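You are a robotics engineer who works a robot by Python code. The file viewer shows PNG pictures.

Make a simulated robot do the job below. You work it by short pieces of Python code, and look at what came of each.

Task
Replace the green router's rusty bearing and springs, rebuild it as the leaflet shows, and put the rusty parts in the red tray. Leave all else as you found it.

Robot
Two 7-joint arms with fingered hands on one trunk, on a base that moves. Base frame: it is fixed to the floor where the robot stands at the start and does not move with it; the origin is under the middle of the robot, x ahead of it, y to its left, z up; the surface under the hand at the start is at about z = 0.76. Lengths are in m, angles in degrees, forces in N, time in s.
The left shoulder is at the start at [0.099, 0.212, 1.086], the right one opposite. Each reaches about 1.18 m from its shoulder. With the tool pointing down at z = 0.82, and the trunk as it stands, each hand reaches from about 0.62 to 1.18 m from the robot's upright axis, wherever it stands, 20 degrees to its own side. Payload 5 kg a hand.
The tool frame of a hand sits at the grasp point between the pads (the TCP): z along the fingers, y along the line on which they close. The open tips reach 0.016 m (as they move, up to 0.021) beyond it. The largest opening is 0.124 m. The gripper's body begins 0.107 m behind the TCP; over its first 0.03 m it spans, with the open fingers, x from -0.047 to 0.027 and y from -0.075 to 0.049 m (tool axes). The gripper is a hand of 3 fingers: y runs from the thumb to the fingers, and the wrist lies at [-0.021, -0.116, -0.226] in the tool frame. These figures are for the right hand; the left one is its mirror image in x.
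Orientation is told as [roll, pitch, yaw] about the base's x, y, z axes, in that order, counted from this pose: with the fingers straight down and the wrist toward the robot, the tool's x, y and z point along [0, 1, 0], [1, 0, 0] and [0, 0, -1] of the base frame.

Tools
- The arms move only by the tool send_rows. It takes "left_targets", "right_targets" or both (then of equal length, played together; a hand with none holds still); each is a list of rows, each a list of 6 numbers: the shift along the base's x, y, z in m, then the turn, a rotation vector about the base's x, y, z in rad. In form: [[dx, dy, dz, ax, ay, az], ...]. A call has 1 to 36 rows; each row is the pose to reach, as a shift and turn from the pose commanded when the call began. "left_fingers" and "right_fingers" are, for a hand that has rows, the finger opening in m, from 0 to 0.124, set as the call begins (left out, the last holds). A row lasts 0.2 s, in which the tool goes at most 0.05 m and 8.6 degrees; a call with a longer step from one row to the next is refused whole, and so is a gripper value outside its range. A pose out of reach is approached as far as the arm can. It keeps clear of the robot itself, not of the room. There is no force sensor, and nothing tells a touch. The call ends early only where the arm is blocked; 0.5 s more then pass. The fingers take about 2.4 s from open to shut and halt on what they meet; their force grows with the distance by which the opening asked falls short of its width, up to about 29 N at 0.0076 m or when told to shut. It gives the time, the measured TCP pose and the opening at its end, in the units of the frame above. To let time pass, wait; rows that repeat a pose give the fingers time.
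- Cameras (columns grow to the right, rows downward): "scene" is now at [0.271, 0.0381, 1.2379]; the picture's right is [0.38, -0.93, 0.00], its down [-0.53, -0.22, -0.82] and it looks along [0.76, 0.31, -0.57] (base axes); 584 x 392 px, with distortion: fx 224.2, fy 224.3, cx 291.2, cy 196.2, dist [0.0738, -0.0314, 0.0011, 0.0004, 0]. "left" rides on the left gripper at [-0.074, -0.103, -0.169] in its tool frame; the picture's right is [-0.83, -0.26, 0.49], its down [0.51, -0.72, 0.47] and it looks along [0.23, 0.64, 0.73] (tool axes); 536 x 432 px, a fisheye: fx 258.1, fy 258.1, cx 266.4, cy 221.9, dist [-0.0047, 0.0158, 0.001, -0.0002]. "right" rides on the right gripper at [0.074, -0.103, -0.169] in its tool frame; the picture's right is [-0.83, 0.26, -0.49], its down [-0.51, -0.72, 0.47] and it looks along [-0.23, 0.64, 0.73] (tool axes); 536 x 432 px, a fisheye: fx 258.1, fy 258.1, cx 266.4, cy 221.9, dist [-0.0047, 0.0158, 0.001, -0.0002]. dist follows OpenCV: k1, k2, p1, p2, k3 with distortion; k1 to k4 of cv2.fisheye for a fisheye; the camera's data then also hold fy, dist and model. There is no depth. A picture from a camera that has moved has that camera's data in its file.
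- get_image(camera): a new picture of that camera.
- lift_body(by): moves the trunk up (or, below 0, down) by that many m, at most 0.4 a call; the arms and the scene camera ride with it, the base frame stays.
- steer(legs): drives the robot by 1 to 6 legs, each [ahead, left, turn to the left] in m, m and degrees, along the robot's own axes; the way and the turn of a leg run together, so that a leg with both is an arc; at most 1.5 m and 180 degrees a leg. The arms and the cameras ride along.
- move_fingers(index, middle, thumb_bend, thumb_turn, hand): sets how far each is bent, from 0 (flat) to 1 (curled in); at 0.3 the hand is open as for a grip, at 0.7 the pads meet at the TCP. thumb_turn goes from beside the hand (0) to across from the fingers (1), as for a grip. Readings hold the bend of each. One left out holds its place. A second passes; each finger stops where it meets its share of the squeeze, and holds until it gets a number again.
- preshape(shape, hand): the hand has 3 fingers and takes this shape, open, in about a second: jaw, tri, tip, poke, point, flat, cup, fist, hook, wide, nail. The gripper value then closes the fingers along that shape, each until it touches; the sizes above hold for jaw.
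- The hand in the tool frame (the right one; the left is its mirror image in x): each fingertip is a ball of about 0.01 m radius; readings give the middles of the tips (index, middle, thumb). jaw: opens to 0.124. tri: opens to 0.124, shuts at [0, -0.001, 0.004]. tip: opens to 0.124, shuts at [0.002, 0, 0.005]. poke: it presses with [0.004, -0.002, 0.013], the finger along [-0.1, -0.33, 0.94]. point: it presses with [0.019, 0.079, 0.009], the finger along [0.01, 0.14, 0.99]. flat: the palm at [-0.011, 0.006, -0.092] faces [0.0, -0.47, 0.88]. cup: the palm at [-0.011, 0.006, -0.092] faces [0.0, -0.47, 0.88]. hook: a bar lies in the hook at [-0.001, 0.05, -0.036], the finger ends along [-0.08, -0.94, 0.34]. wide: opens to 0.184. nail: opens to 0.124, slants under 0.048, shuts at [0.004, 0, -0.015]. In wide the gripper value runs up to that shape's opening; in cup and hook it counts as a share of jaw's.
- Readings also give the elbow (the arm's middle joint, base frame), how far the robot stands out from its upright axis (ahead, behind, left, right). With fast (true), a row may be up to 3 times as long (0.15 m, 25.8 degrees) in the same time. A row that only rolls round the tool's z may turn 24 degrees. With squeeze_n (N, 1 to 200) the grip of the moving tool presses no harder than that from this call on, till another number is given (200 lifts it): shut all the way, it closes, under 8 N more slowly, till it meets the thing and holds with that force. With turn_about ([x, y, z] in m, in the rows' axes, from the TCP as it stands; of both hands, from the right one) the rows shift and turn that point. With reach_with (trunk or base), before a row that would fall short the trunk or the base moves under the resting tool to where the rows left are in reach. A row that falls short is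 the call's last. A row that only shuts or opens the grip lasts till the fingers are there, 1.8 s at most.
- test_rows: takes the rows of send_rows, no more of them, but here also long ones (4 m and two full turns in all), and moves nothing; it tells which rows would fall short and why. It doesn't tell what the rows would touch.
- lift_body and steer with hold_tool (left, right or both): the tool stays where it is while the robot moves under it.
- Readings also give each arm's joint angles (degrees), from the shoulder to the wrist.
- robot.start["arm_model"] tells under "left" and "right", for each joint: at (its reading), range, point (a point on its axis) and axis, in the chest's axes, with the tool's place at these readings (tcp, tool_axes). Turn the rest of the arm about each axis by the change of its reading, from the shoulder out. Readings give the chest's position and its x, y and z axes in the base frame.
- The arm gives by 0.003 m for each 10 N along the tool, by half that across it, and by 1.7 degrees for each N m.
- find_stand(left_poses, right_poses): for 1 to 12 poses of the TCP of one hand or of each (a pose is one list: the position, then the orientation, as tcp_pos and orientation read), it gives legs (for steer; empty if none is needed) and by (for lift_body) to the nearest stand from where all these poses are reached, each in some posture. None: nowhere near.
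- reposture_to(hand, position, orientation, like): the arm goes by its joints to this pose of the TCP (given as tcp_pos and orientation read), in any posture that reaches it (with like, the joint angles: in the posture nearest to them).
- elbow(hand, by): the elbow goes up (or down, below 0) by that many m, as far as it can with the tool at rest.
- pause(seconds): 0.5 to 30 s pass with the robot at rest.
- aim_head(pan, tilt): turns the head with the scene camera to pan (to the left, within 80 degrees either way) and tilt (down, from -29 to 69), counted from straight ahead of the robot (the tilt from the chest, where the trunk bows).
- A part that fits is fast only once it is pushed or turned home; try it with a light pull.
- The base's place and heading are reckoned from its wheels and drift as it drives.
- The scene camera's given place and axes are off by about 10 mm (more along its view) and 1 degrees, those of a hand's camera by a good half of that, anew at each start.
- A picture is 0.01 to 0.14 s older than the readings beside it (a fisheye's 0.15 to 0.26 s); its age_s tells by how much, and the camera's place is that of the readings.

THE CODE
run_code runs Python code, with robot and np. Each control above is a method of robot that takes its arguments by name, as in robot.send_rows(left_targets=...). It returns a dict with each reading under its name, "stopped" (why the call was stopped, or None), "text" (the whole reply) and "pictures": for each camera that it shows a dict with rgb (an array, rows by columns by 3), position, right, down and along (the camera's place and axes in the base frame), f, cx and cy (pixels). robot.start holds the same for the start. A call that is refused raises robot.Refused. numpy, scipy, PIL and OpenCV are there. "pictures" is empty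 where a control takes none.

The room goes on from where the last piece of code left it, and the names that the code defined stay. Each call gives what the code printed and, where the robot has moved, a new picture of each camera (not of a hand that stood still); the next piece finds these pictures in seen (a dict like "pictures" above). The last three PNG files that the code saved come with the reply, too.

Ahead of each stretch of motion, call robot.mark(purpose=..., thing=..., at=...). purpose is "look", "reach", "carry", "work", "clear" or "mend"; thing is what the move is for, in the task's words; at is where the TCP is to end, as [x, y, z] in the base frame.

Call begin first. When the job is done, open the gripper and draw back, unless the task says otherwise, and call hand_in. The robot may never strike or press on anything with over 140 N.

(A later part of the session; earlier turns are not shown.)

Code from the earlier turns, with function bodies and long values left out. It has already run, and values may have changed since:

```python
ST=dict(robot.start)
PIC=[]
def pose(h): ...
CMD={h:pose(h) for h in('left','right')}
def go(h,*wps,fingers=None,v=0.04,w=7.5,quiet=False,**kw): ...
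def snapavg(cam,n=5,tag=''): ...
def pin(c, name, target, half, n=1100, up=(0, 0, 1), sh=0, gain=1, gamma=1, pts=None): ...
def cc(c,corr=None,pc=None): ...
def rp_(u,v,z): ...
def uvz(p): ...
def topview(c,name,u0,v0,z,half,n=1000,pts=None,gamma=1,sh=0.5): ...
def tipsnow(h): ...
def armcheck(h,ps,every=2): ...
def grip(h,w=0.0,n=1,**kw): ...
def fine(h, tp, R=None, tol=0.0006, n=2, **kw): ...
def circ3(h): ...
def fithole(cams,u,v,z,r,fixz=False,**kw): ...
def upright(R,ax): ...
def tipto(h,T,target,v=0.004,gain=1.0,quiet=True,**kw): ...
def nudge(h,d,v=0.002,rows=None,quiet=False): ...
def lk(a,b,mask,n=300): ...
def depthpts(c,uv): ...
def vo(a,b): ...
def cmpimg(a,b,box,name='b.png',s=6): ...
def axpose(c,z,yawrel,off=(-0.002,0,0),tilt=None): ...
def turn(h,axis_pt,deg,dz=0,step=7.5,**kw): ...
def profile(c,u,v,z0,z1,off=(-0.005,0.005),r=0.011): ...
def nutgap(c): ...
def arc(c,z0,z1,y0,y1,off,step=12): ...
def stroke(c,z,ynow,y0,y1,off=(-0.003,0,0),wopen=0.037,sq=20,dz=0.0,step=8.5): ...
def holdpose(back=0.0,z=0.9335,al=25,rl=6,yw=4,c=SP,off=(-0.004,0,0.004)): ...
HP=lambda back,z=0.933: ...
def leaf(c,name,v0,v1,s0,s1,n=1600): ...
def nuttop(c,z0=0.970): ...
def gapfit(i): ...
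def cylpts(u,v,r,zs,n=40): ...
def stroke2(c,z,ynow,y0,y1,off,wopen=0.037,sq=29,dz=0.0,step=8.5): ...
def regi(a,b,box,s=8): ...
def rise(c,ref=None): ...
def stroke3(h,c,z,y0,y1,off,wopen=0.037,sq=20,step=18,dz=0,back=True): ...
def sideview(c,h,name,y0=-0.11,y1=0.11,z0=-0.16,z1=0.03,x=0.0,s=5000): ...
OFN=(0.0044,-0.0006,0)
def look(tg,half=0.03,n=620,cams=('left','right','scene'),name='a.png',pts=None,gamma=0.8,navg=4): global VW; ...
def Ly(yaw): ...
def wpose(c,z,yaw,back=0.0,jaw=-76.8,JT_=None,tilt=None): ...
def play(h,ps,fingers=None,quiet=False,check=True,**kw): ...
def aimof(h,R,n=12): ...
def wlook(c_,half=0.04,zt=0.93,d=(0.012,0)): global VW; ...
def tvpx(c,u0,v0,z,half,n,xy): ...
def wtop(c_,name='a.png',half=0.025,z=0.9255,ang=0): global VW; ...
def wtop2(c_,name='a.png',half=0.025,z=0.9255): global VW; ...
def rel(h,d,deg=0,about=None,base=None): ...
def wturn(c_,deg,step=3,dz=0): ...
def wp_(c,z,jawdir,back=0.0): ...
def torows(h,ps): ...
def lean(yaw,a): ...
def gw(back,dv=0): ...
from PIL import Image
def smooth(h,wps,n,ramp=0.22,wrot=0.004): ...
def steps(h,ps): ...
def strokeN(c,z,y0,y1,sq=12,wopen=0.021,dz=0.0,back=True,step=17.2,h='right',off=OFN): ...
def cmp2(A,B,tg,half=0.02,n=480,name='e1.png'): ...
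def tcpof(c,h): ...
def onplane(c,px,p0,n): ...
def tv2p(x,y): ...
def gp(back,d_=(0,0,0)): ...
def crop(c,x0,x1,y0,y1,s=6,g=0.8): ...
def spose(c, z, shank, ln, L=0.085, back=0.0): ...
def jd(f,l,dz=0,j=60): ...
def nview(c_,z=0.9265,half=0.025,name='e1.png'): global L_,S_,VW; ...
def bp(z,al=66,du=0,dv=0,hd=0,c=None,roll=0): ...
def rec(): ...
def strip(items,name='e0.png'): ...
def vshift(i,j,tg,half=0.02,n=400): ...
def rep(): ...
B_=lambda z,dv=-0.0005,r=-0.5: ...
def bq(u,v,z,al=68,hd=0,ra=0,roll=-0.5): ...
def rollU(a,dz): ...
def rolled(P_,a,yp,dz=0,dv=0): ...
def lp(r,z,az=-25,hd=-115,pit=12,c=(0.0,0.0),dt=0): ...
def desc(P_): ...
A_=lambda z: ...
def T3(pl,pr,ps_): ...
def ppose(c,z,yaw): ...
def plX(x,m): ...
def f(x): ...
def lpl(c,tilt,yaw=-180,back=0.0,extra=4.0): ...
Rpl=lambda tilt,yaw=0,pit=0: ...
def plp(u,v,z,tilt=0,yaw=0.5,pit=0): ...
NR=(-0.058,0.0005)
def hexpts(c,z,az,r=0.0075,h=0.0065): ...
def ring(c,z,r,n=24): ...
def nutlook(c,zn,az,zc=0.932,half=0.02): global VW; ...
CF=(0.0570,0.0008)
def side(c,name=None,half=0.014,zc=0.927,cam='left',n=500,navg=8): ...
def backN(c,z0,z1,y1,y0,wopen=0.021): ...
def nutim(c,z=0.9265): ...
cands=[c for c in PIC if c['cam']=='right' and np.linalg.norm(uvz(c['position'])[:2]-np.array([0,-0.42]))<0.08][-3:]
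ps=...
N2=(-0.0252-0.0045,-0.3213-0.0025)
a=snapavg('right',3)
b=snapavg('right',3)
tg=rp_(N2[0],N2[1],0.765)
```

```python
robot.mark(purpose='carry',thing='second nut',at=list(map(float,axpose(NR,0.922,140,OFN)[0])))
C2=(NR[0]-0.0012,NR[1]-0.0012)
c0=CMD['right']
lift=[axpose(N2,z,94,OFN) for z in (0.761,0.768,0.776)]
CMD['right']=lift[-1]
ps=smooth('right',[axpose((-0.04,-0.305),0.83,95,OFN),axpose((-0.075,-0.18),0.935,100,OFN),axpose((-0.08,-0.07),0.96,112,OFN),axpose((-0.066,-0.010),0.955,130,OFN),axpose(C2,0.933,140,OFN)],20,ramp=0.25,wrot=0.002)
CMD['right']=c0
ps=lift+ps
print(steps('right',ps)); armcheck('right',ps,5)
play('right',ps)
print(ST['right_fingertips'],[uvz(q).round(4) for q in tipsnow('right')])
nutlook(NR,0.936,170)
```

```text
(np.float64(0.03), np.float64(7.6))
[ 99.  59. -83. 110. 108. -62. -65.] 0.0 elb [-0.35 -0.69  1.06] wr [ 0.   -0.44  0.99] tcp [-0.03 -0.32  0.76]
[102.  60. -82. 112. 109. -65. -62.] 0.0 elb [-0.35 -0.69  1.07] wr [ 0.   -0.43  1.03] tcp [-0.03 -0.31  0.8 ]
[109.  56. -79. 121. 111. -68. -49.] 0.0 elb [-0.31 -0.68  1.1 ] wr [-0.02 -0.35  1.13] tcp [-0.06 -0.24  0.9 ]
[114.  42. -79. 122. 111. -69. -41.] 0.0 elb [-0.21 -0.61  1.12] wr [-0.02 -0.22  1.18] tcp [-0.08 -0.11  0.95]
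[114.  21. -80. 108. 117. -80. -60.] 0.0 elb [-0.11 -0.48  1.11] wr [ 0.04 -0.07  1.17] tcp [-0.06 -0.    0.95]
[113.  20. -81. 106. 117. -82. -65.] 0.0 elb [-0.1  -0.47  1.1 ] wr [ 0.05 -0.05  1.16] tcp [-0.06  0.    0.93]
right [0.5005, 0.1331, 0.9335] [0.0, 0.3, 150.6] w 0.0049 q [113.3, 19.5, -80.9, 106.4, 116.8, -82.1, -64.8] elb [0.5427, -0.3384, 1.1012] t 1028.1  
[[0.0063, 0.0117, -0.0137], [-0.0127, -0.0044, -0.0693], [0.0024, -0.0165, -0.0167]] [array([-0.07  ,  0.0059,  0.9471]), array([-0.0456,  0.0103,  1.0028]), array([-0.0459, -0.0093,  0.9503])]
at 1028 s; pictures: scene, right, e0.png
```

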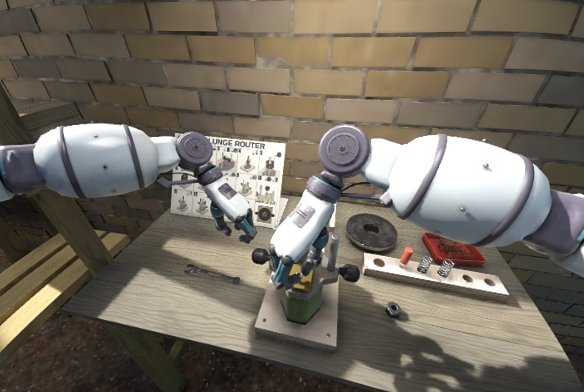

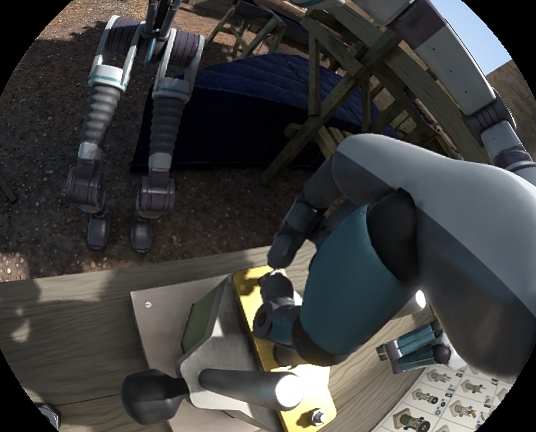

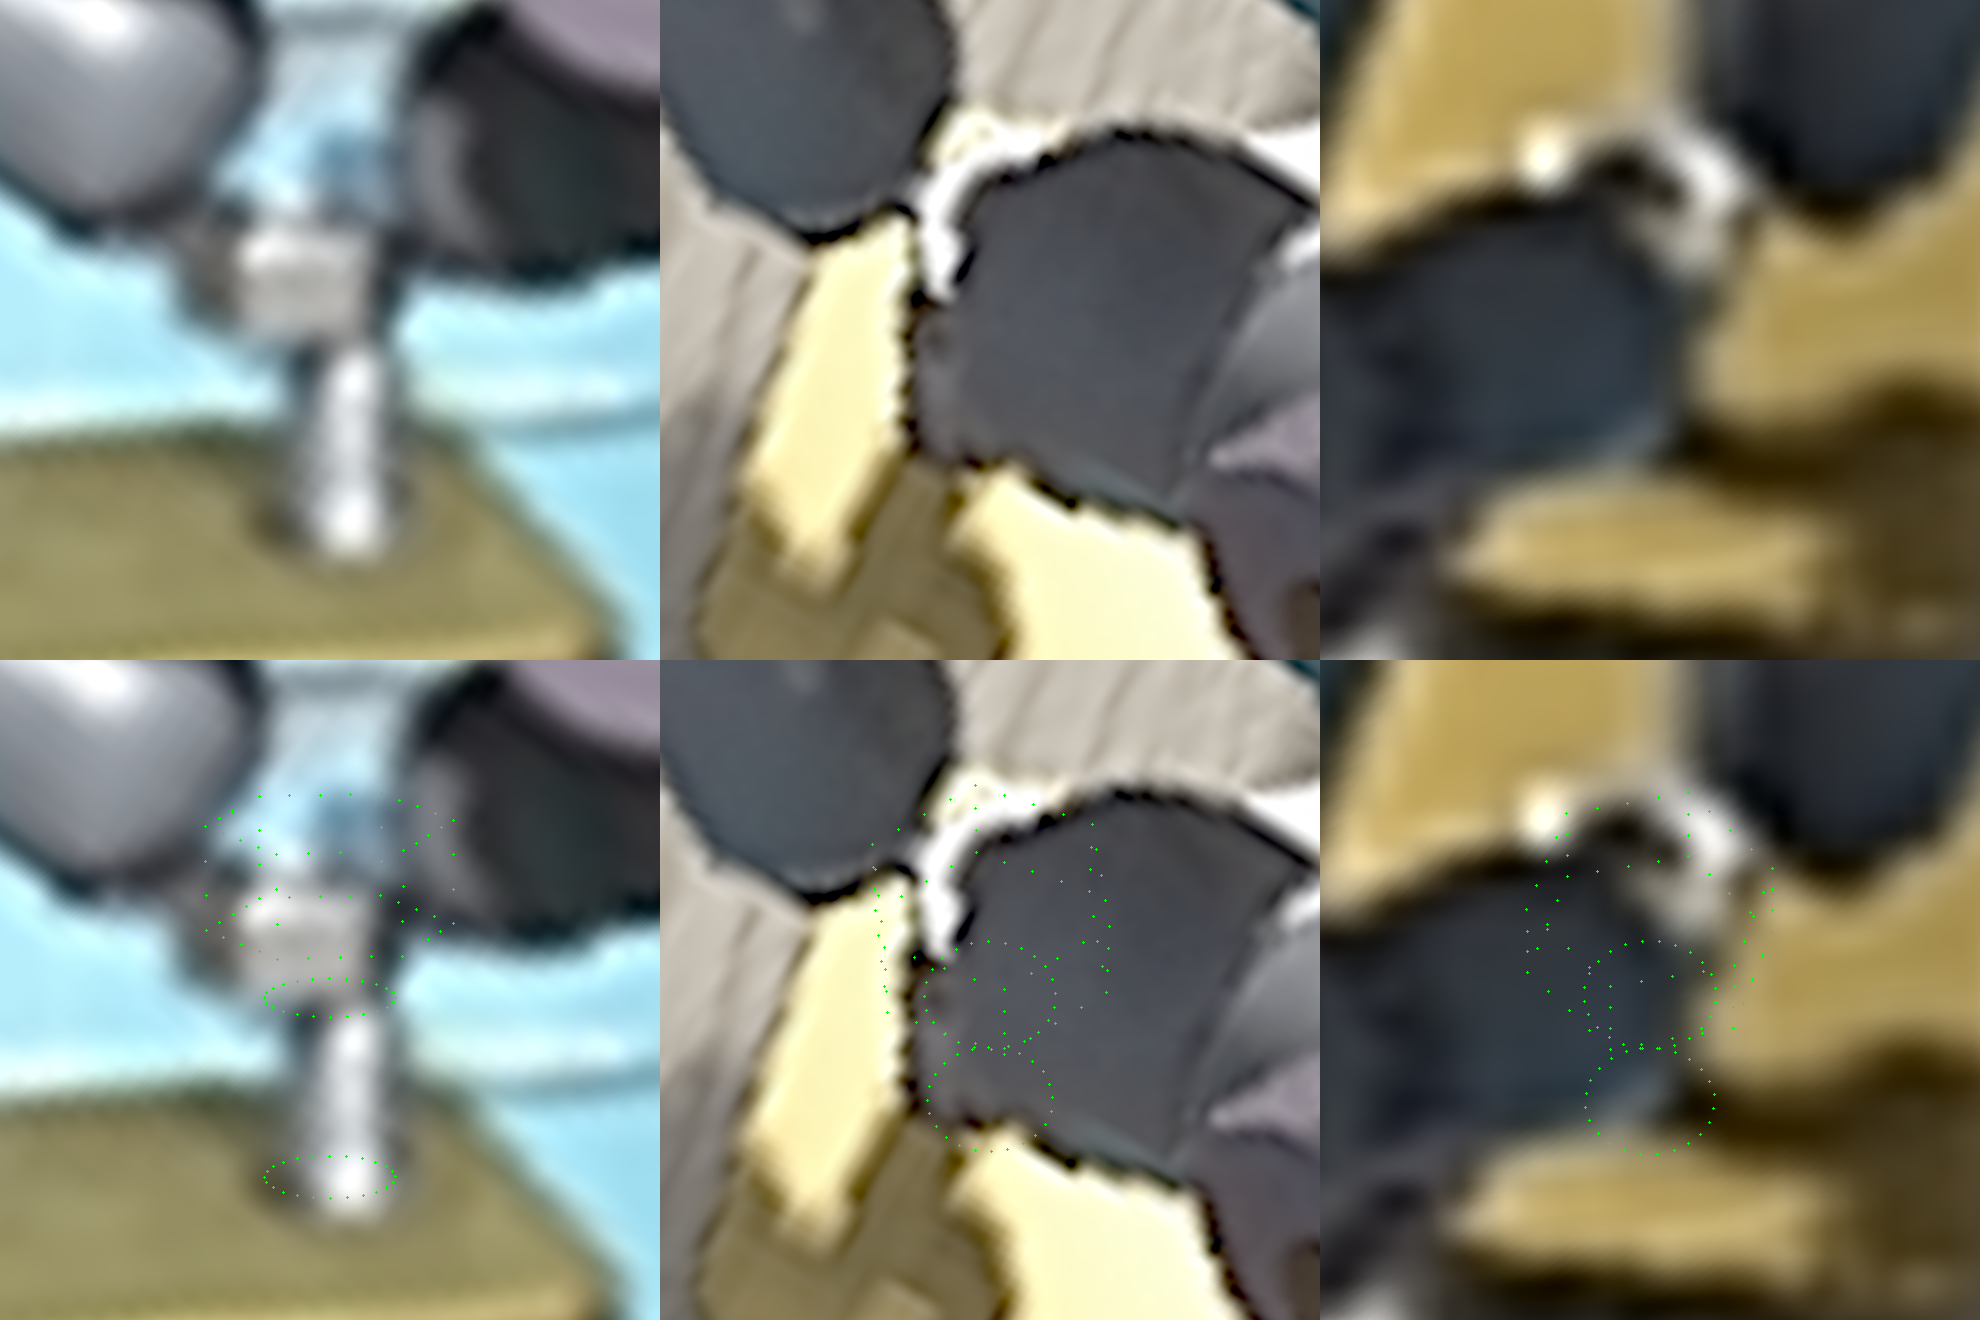

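```python
C2=(C2[0]-0.0033,C2[1]+0.0003)
play('right',[axpose(C2,0.933,140,OFN),axpose(C2,0.9315,140,OFN)])
nutlook(NR,0.9335,170)
```

```text
right [0.4975, 0.1318, 0.9319] [0.0, 0.3, 150.6] w 0.0049 q [113.2, 19.7, -80.9, 107.0, 116.8, -81.9, -64.5] elb [0.5454, -0.3395, 1.1008] t 1028.8
at 1029 s; pictures: scene, right, e0.png
```

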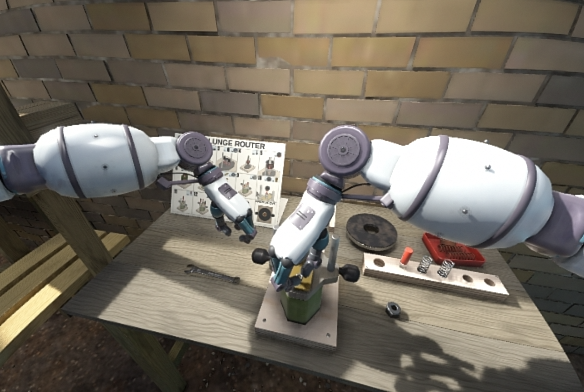

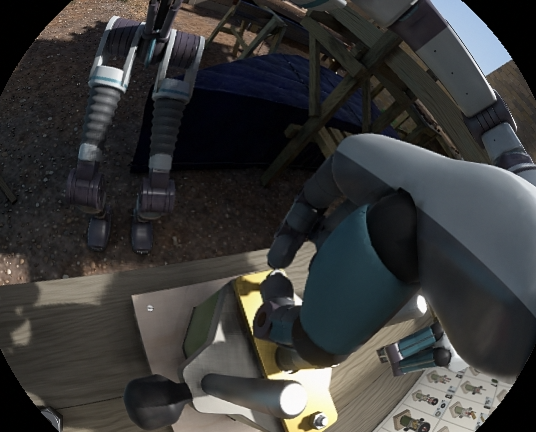

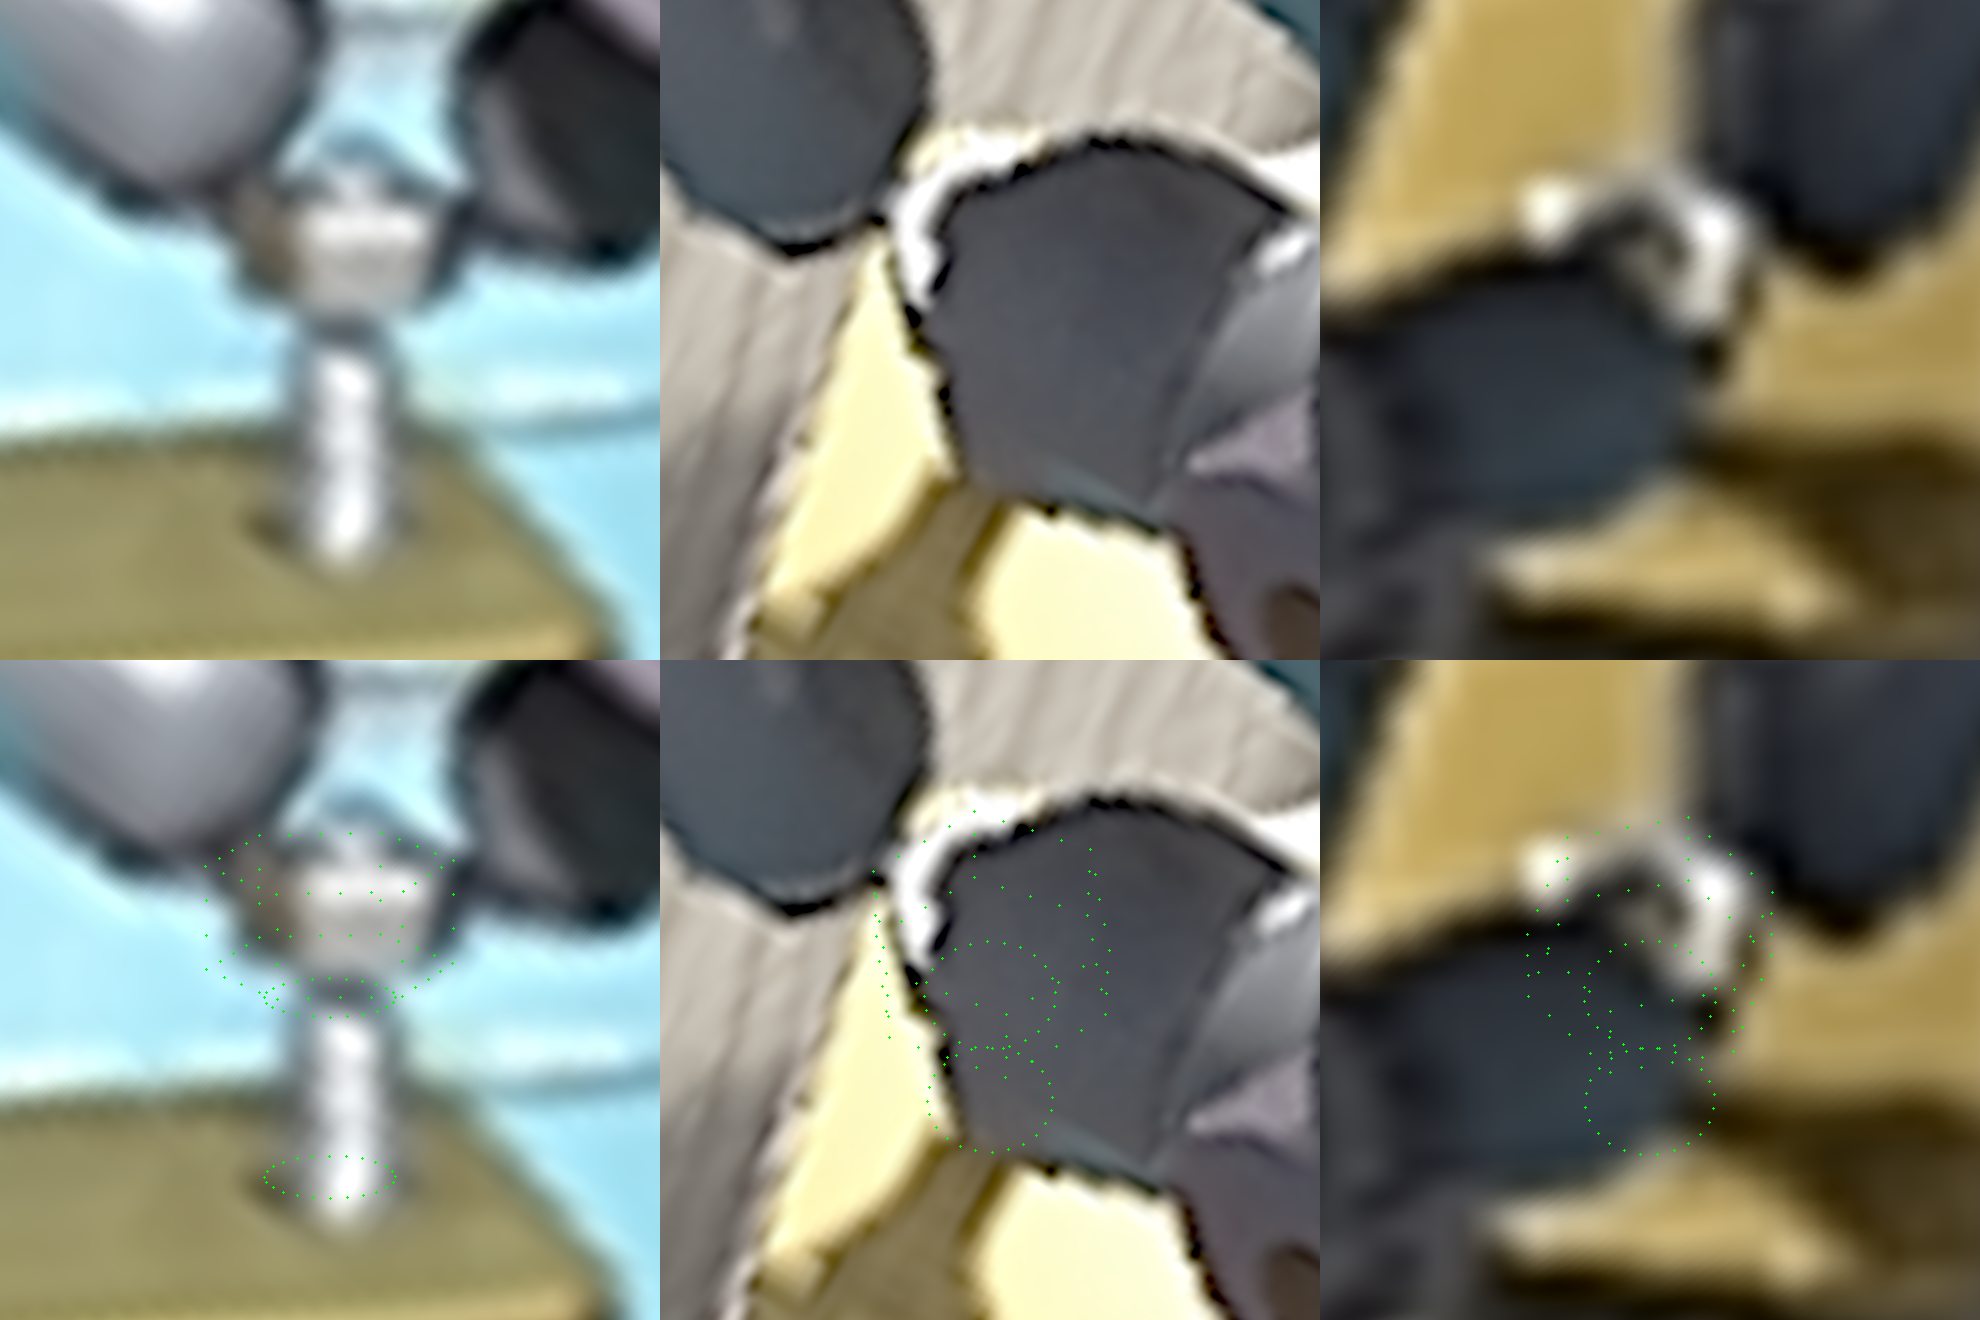

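```python
C2=(C2[0],C2[1]+0.0004)
go('right',axpose(C2,0.9225,140,OFN),v=0.002)
print(ST['right_fingertips'])
nutlook(NR,0.926,170)
```

```text
right [0.498, 0.1329, 0.9254] [0.0, 0.2, 150.6] w 0.0049 q [112.6, 19.7, -81.2, 106.8, 116.1, -81.7, -64.8] elb [0.5396, -0.3388, 1.0955] t 1030.2  
[[0.0063, 0.0117, -0.0137], [-0.0127, -0.0044, -0.0693], [0.0024, -0.0165, -0.0167]]
at 1030 s; pictures: scene, right, e0.png
```

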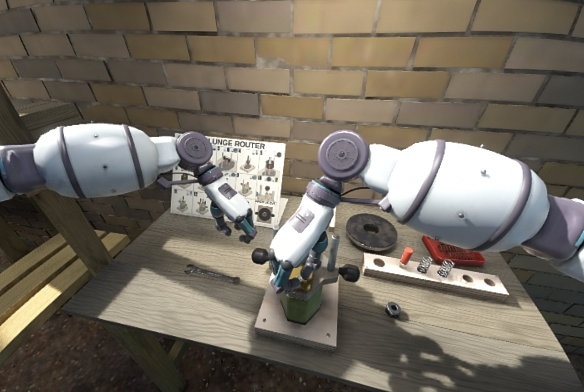

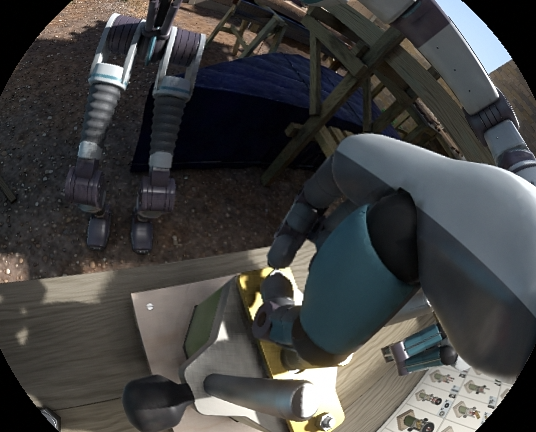

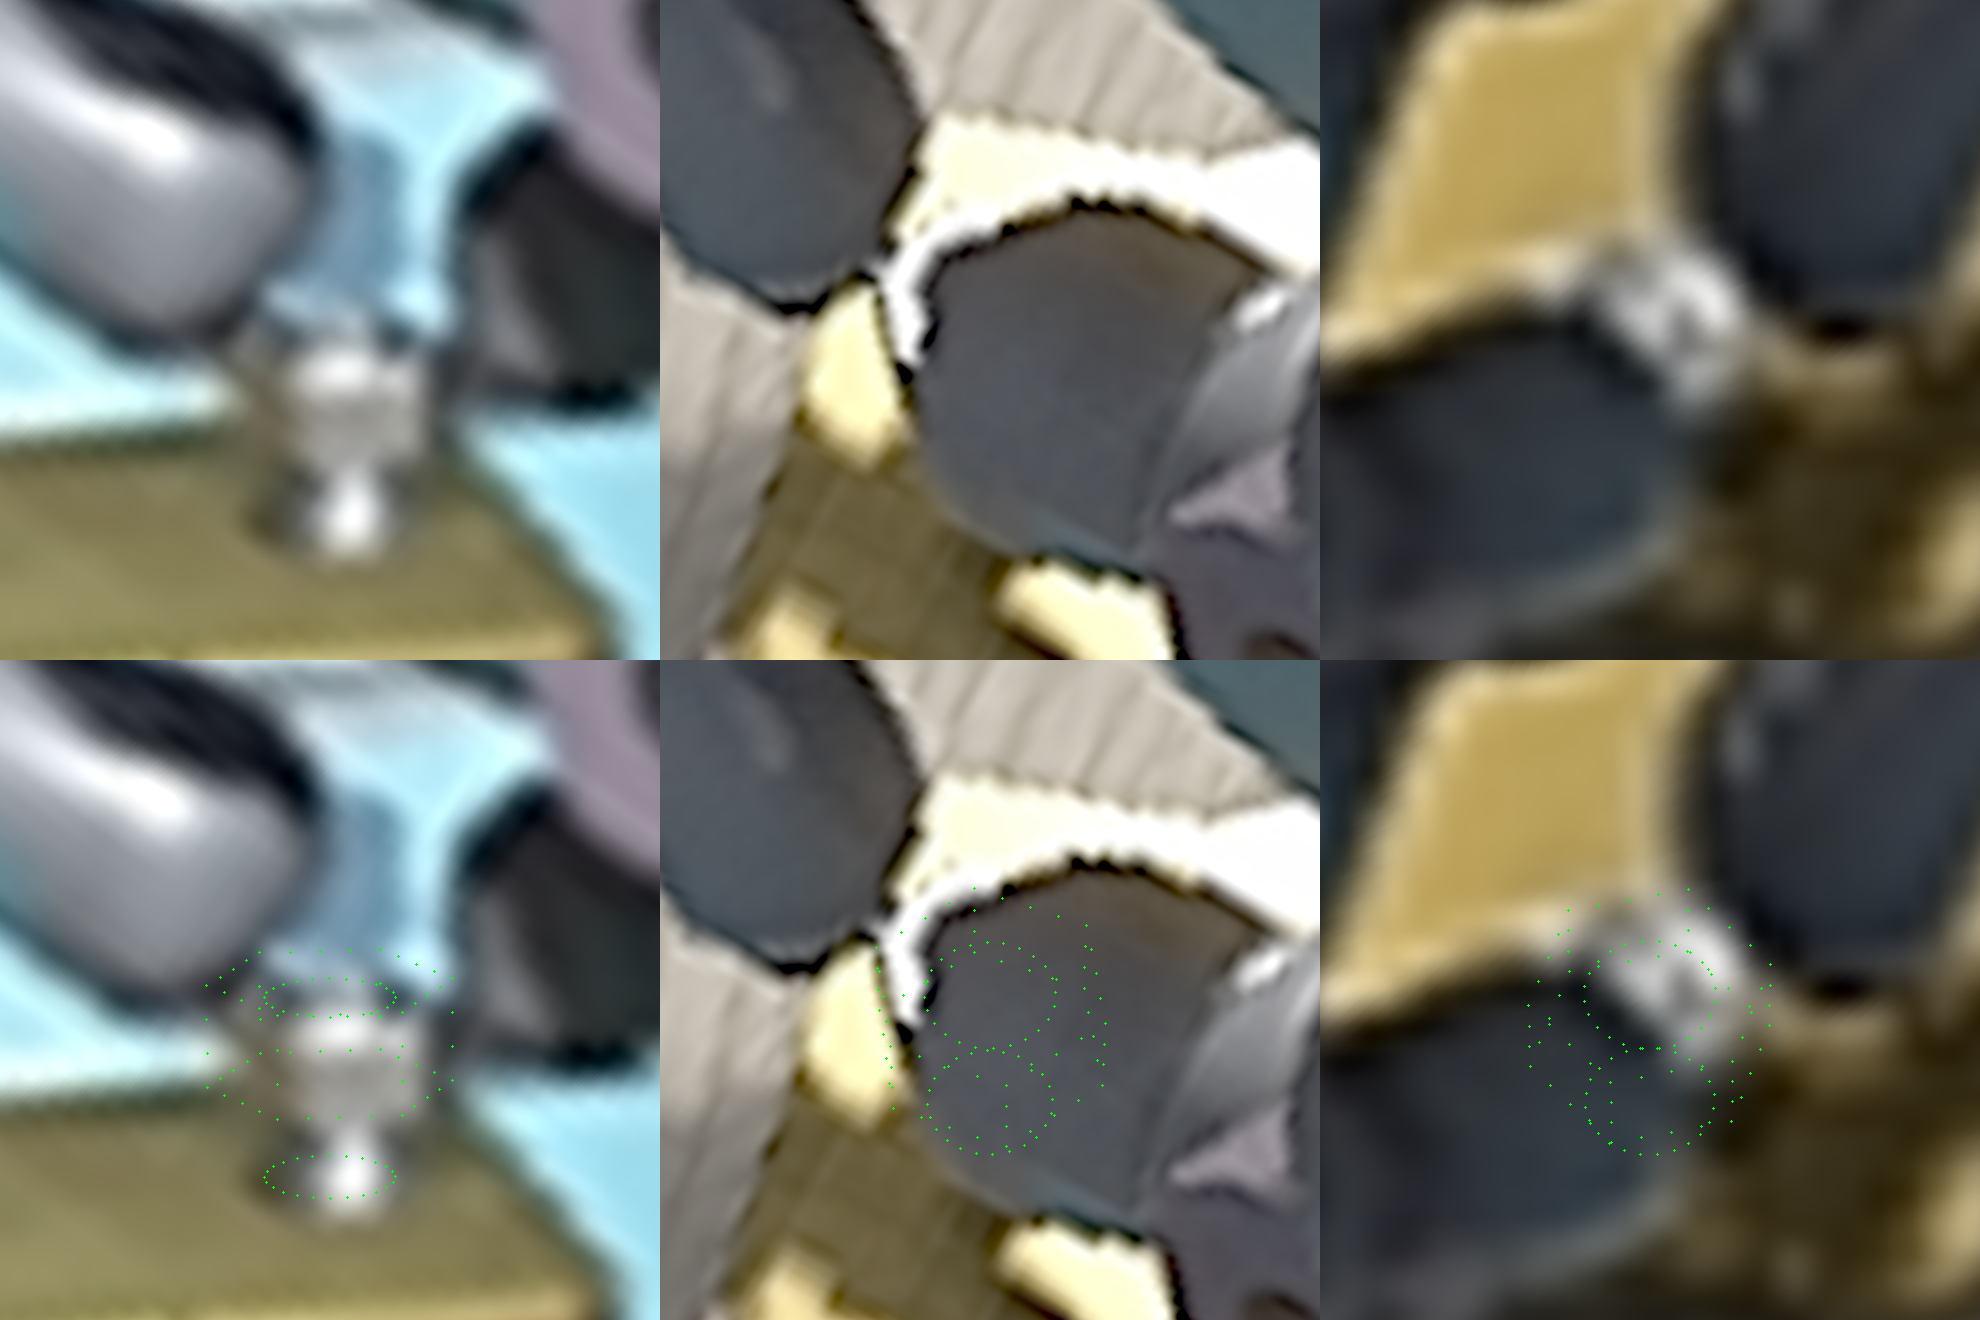

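```python
CN=(-0.0590,0.0005)
robot.mark(purpose='work',thing='second nut',at=list(map(float,axpose(CN,0.918,56,OFN)[0])))
b=CMD['right']; n=6
ps=[rel('right',(0,0,-0.8*min(1,(i+1)/4)),-84*(i+1)/n,CN,b) for i in range(n)]
print(steps('right',ps))
play('right',ps,fingers=0,squeeze_n=7)
print(ST['right_fingertips'],desc(CMD['right']),desc(axpose(CN,0.9215,56,OFN)))
nutlook(NR,0.925,86)
```

```text
(np.float64(0.001), np.float64(14.0))
right [0.5021, 0.1318, 0.9236] [0.2, -0.3, 66.6] w 0.0052 q [118.5, 30.7, -87.9, 130.4, 65.6, -61.4, 38.4] elb [0.5126, -0.4236, 1.1334] t 1031.9  
[[0.0063, 0.0117, -0.0137], [-0.0124, -0.0028, -0.0706], [0.0045, -0.0158, -0.0161]] (array([-0.0559,  0.002 ,  0.9217]), array([ 0. ,  0. , 66.6]), 'yaw_rel 56.0') (array([-0.055 , -0.0015,  0.9215]), array([ 0. ,  0. , 66.6]), 'yaw_rel 56.0')
at 1032 s; pictures: scene, right, e0.png
```

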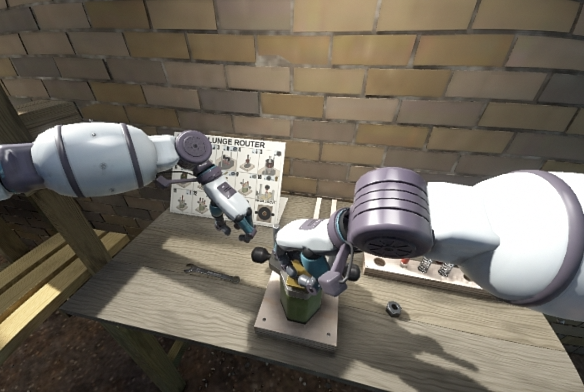

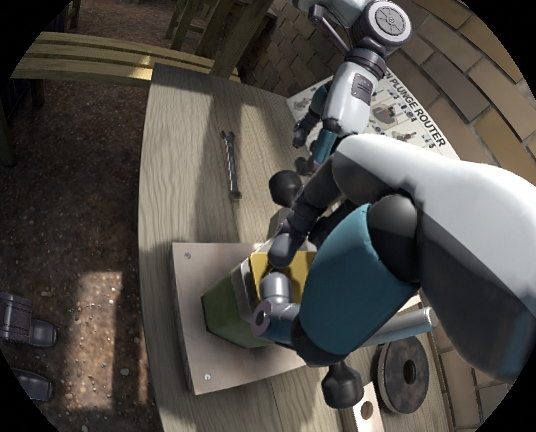

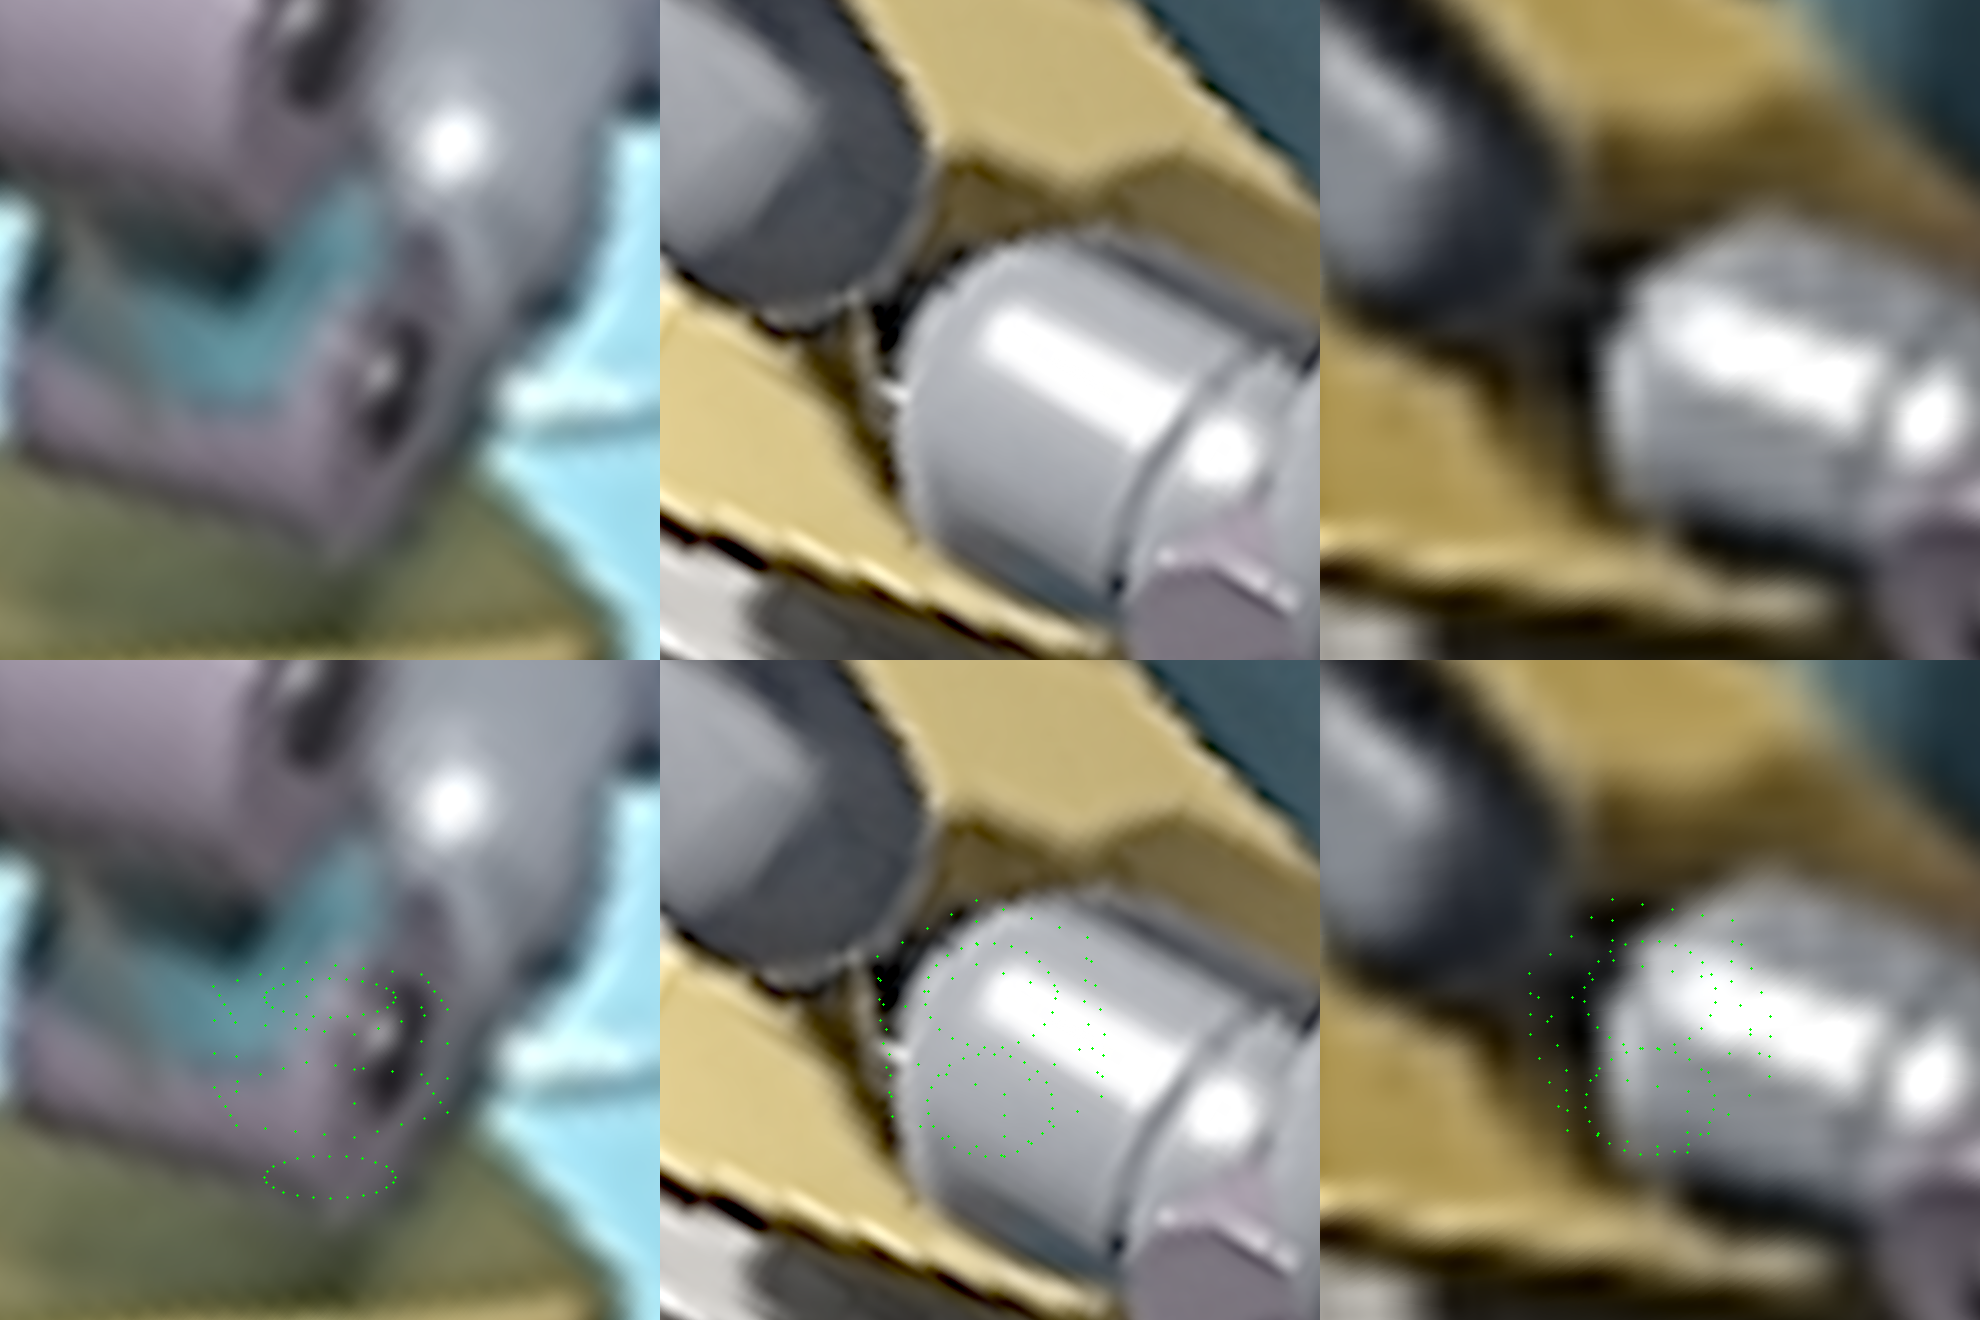

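```python
play('right',[CMD['right'],axpose(CN,0.9215,63,OFN)]+arc(CN,0.9215,0.920,63,149,OFN,17.3),fingers=0.021,quiet=True)
ims=[nutim(NR,0.931)]
z=0.920
for i in range(3):
    strokeN(CN,z,149,56,sq=10,dz=-0.0004,step=15.6); z-=0.0004
    ims.append(nutim(NR,0.931))
Image.fromarray(np.hstack(ims)).save('a.png'); print(z)
```

```text
z 0.9236 yaw 66.4 w 0.0070 | back z 0.9216 1040.4
z 0.9213 yaw 66.9 w 0.0082 | back z 0.9195 1045.9
z 0.9196 yaw 66.4 w 0.0064 | back z 0.9192 1051.5
0.9188000000000002
at 1051 s; pictures: scene, right, a.png
```

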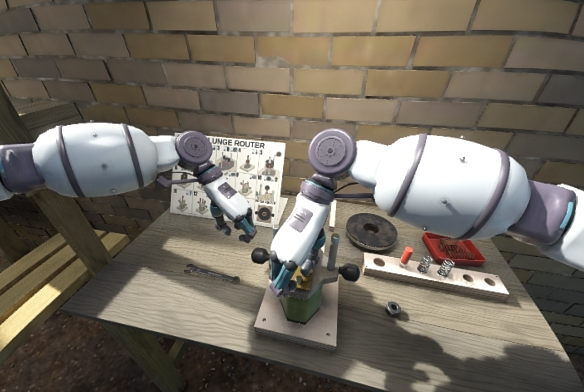

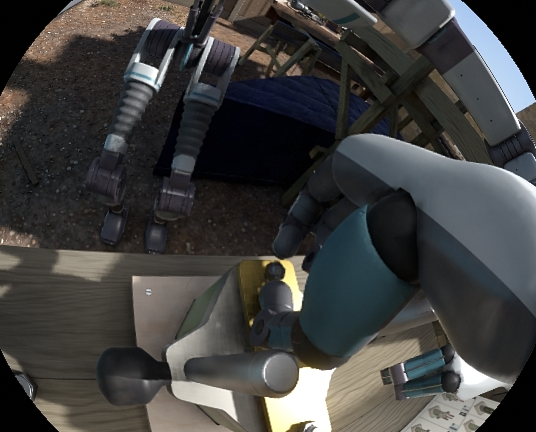

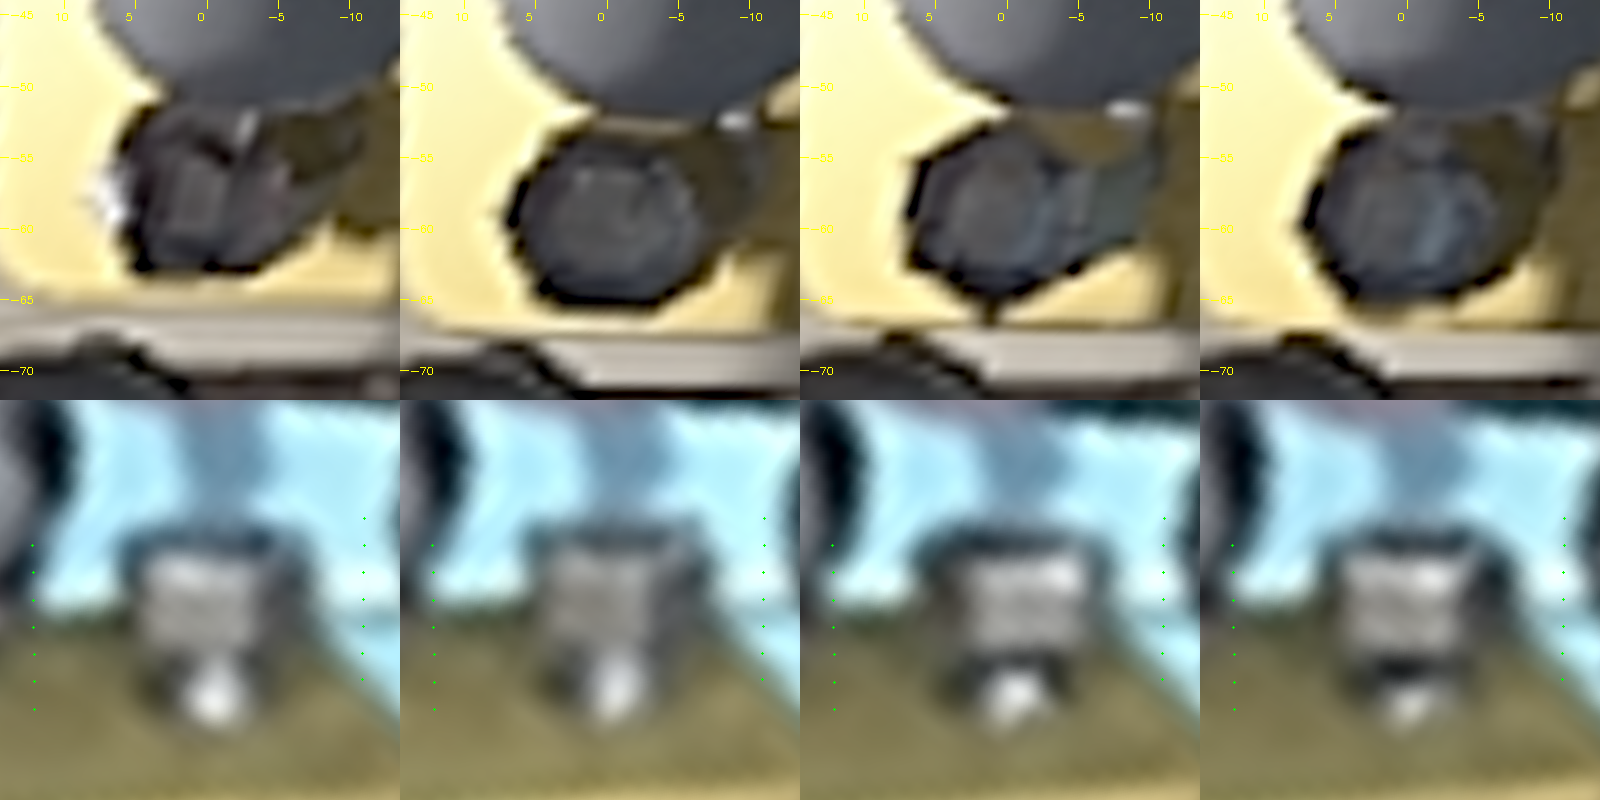

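```python
ims=[ims[-1]]
for i in range(6):
    strokeN(CN,z,149,56,sq=10,dz=-0.0003,step=15.6); z-=0.0003
    if i%2: ims.append(nutim(NR,0.929))
Image.fromarray(np.hstack(ims)).save('a.png'); print(z)
```

```text
z 0.9193 yaw 66.9 w 0.0075 | back z 0.9191 1057.0
z 0.9204 yaw 67.0 w 0.0086 | back z 0.9180 1062.5
z 0.9194 yaw 66.9 w 0.0070 | back z 0.9188 1068.0
z 0.9203 yaw 66.5 w 0.0077 | back z 0.9178 1073.6
z 0.9201 yaw 66.4 w 0.0080 | back z 0.9188 1078.8
z 0.9194 yaw 66.7 w 0.0074 | back z 0.9172 1084.0
0.9170000000000004
at 1084 s; pictures: scene, a.png
```

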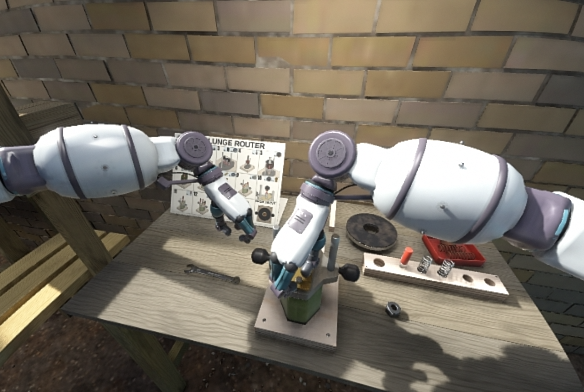

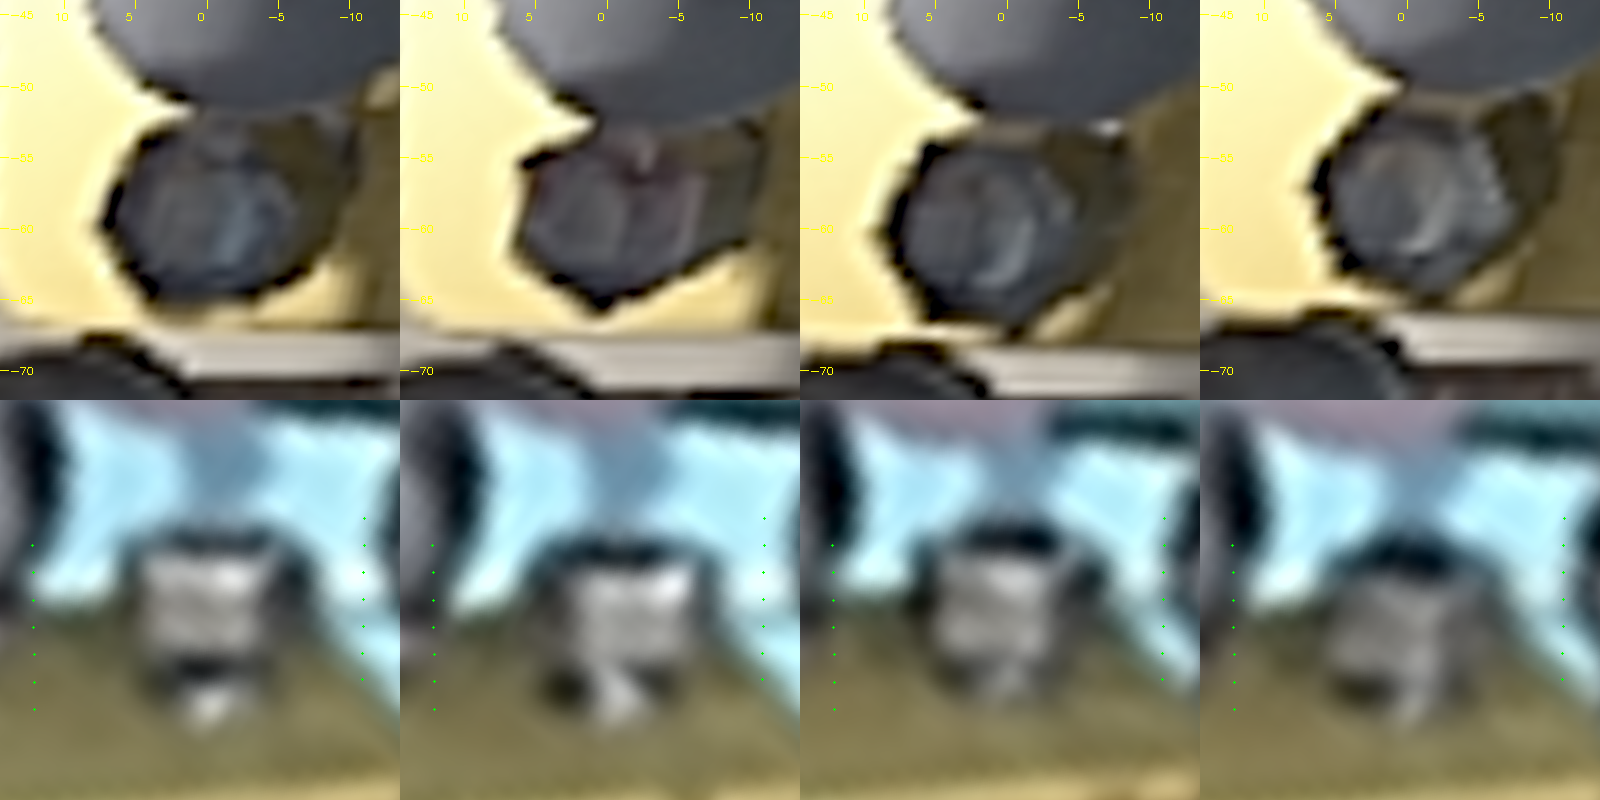

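```python
ims=[]
for i in range(7):
    strokeN(CN,z,149,56,sq=10,dz=-0.00015,step=15.6); z-=0.00015
    if i>=2: ims.append(nutim(NR,0.927))
Image.fromarray(np.hstack(ims)).save('a.png'); print(z)
```

```text
z 0.9178 yaw 66.9 w 0.0073 | back z 0.9168 1089.2
z 0.9187 yaw 66.6 w 0.0070 | back z 0.9182 1094.8
z 0.9189 yaw 66.5 w 0.0077 | back z 0.9181 1100.3
z 0.9195 yaw 66.8 w 0.0062 | back z 0.9171 1105.7
z 0.9190 yaw 66.8 w 0.0062 | back z 0.9176 1110.8
z 0.9192 yaw 66.5 w 0.0076 | back z 0.9171 1116.2
z 0.9190 yaw 66.7 w 0.0079 | back z 0.9162 1121.4
0.9159500000000005
at 1121 s; pictures: scene, a.png
```

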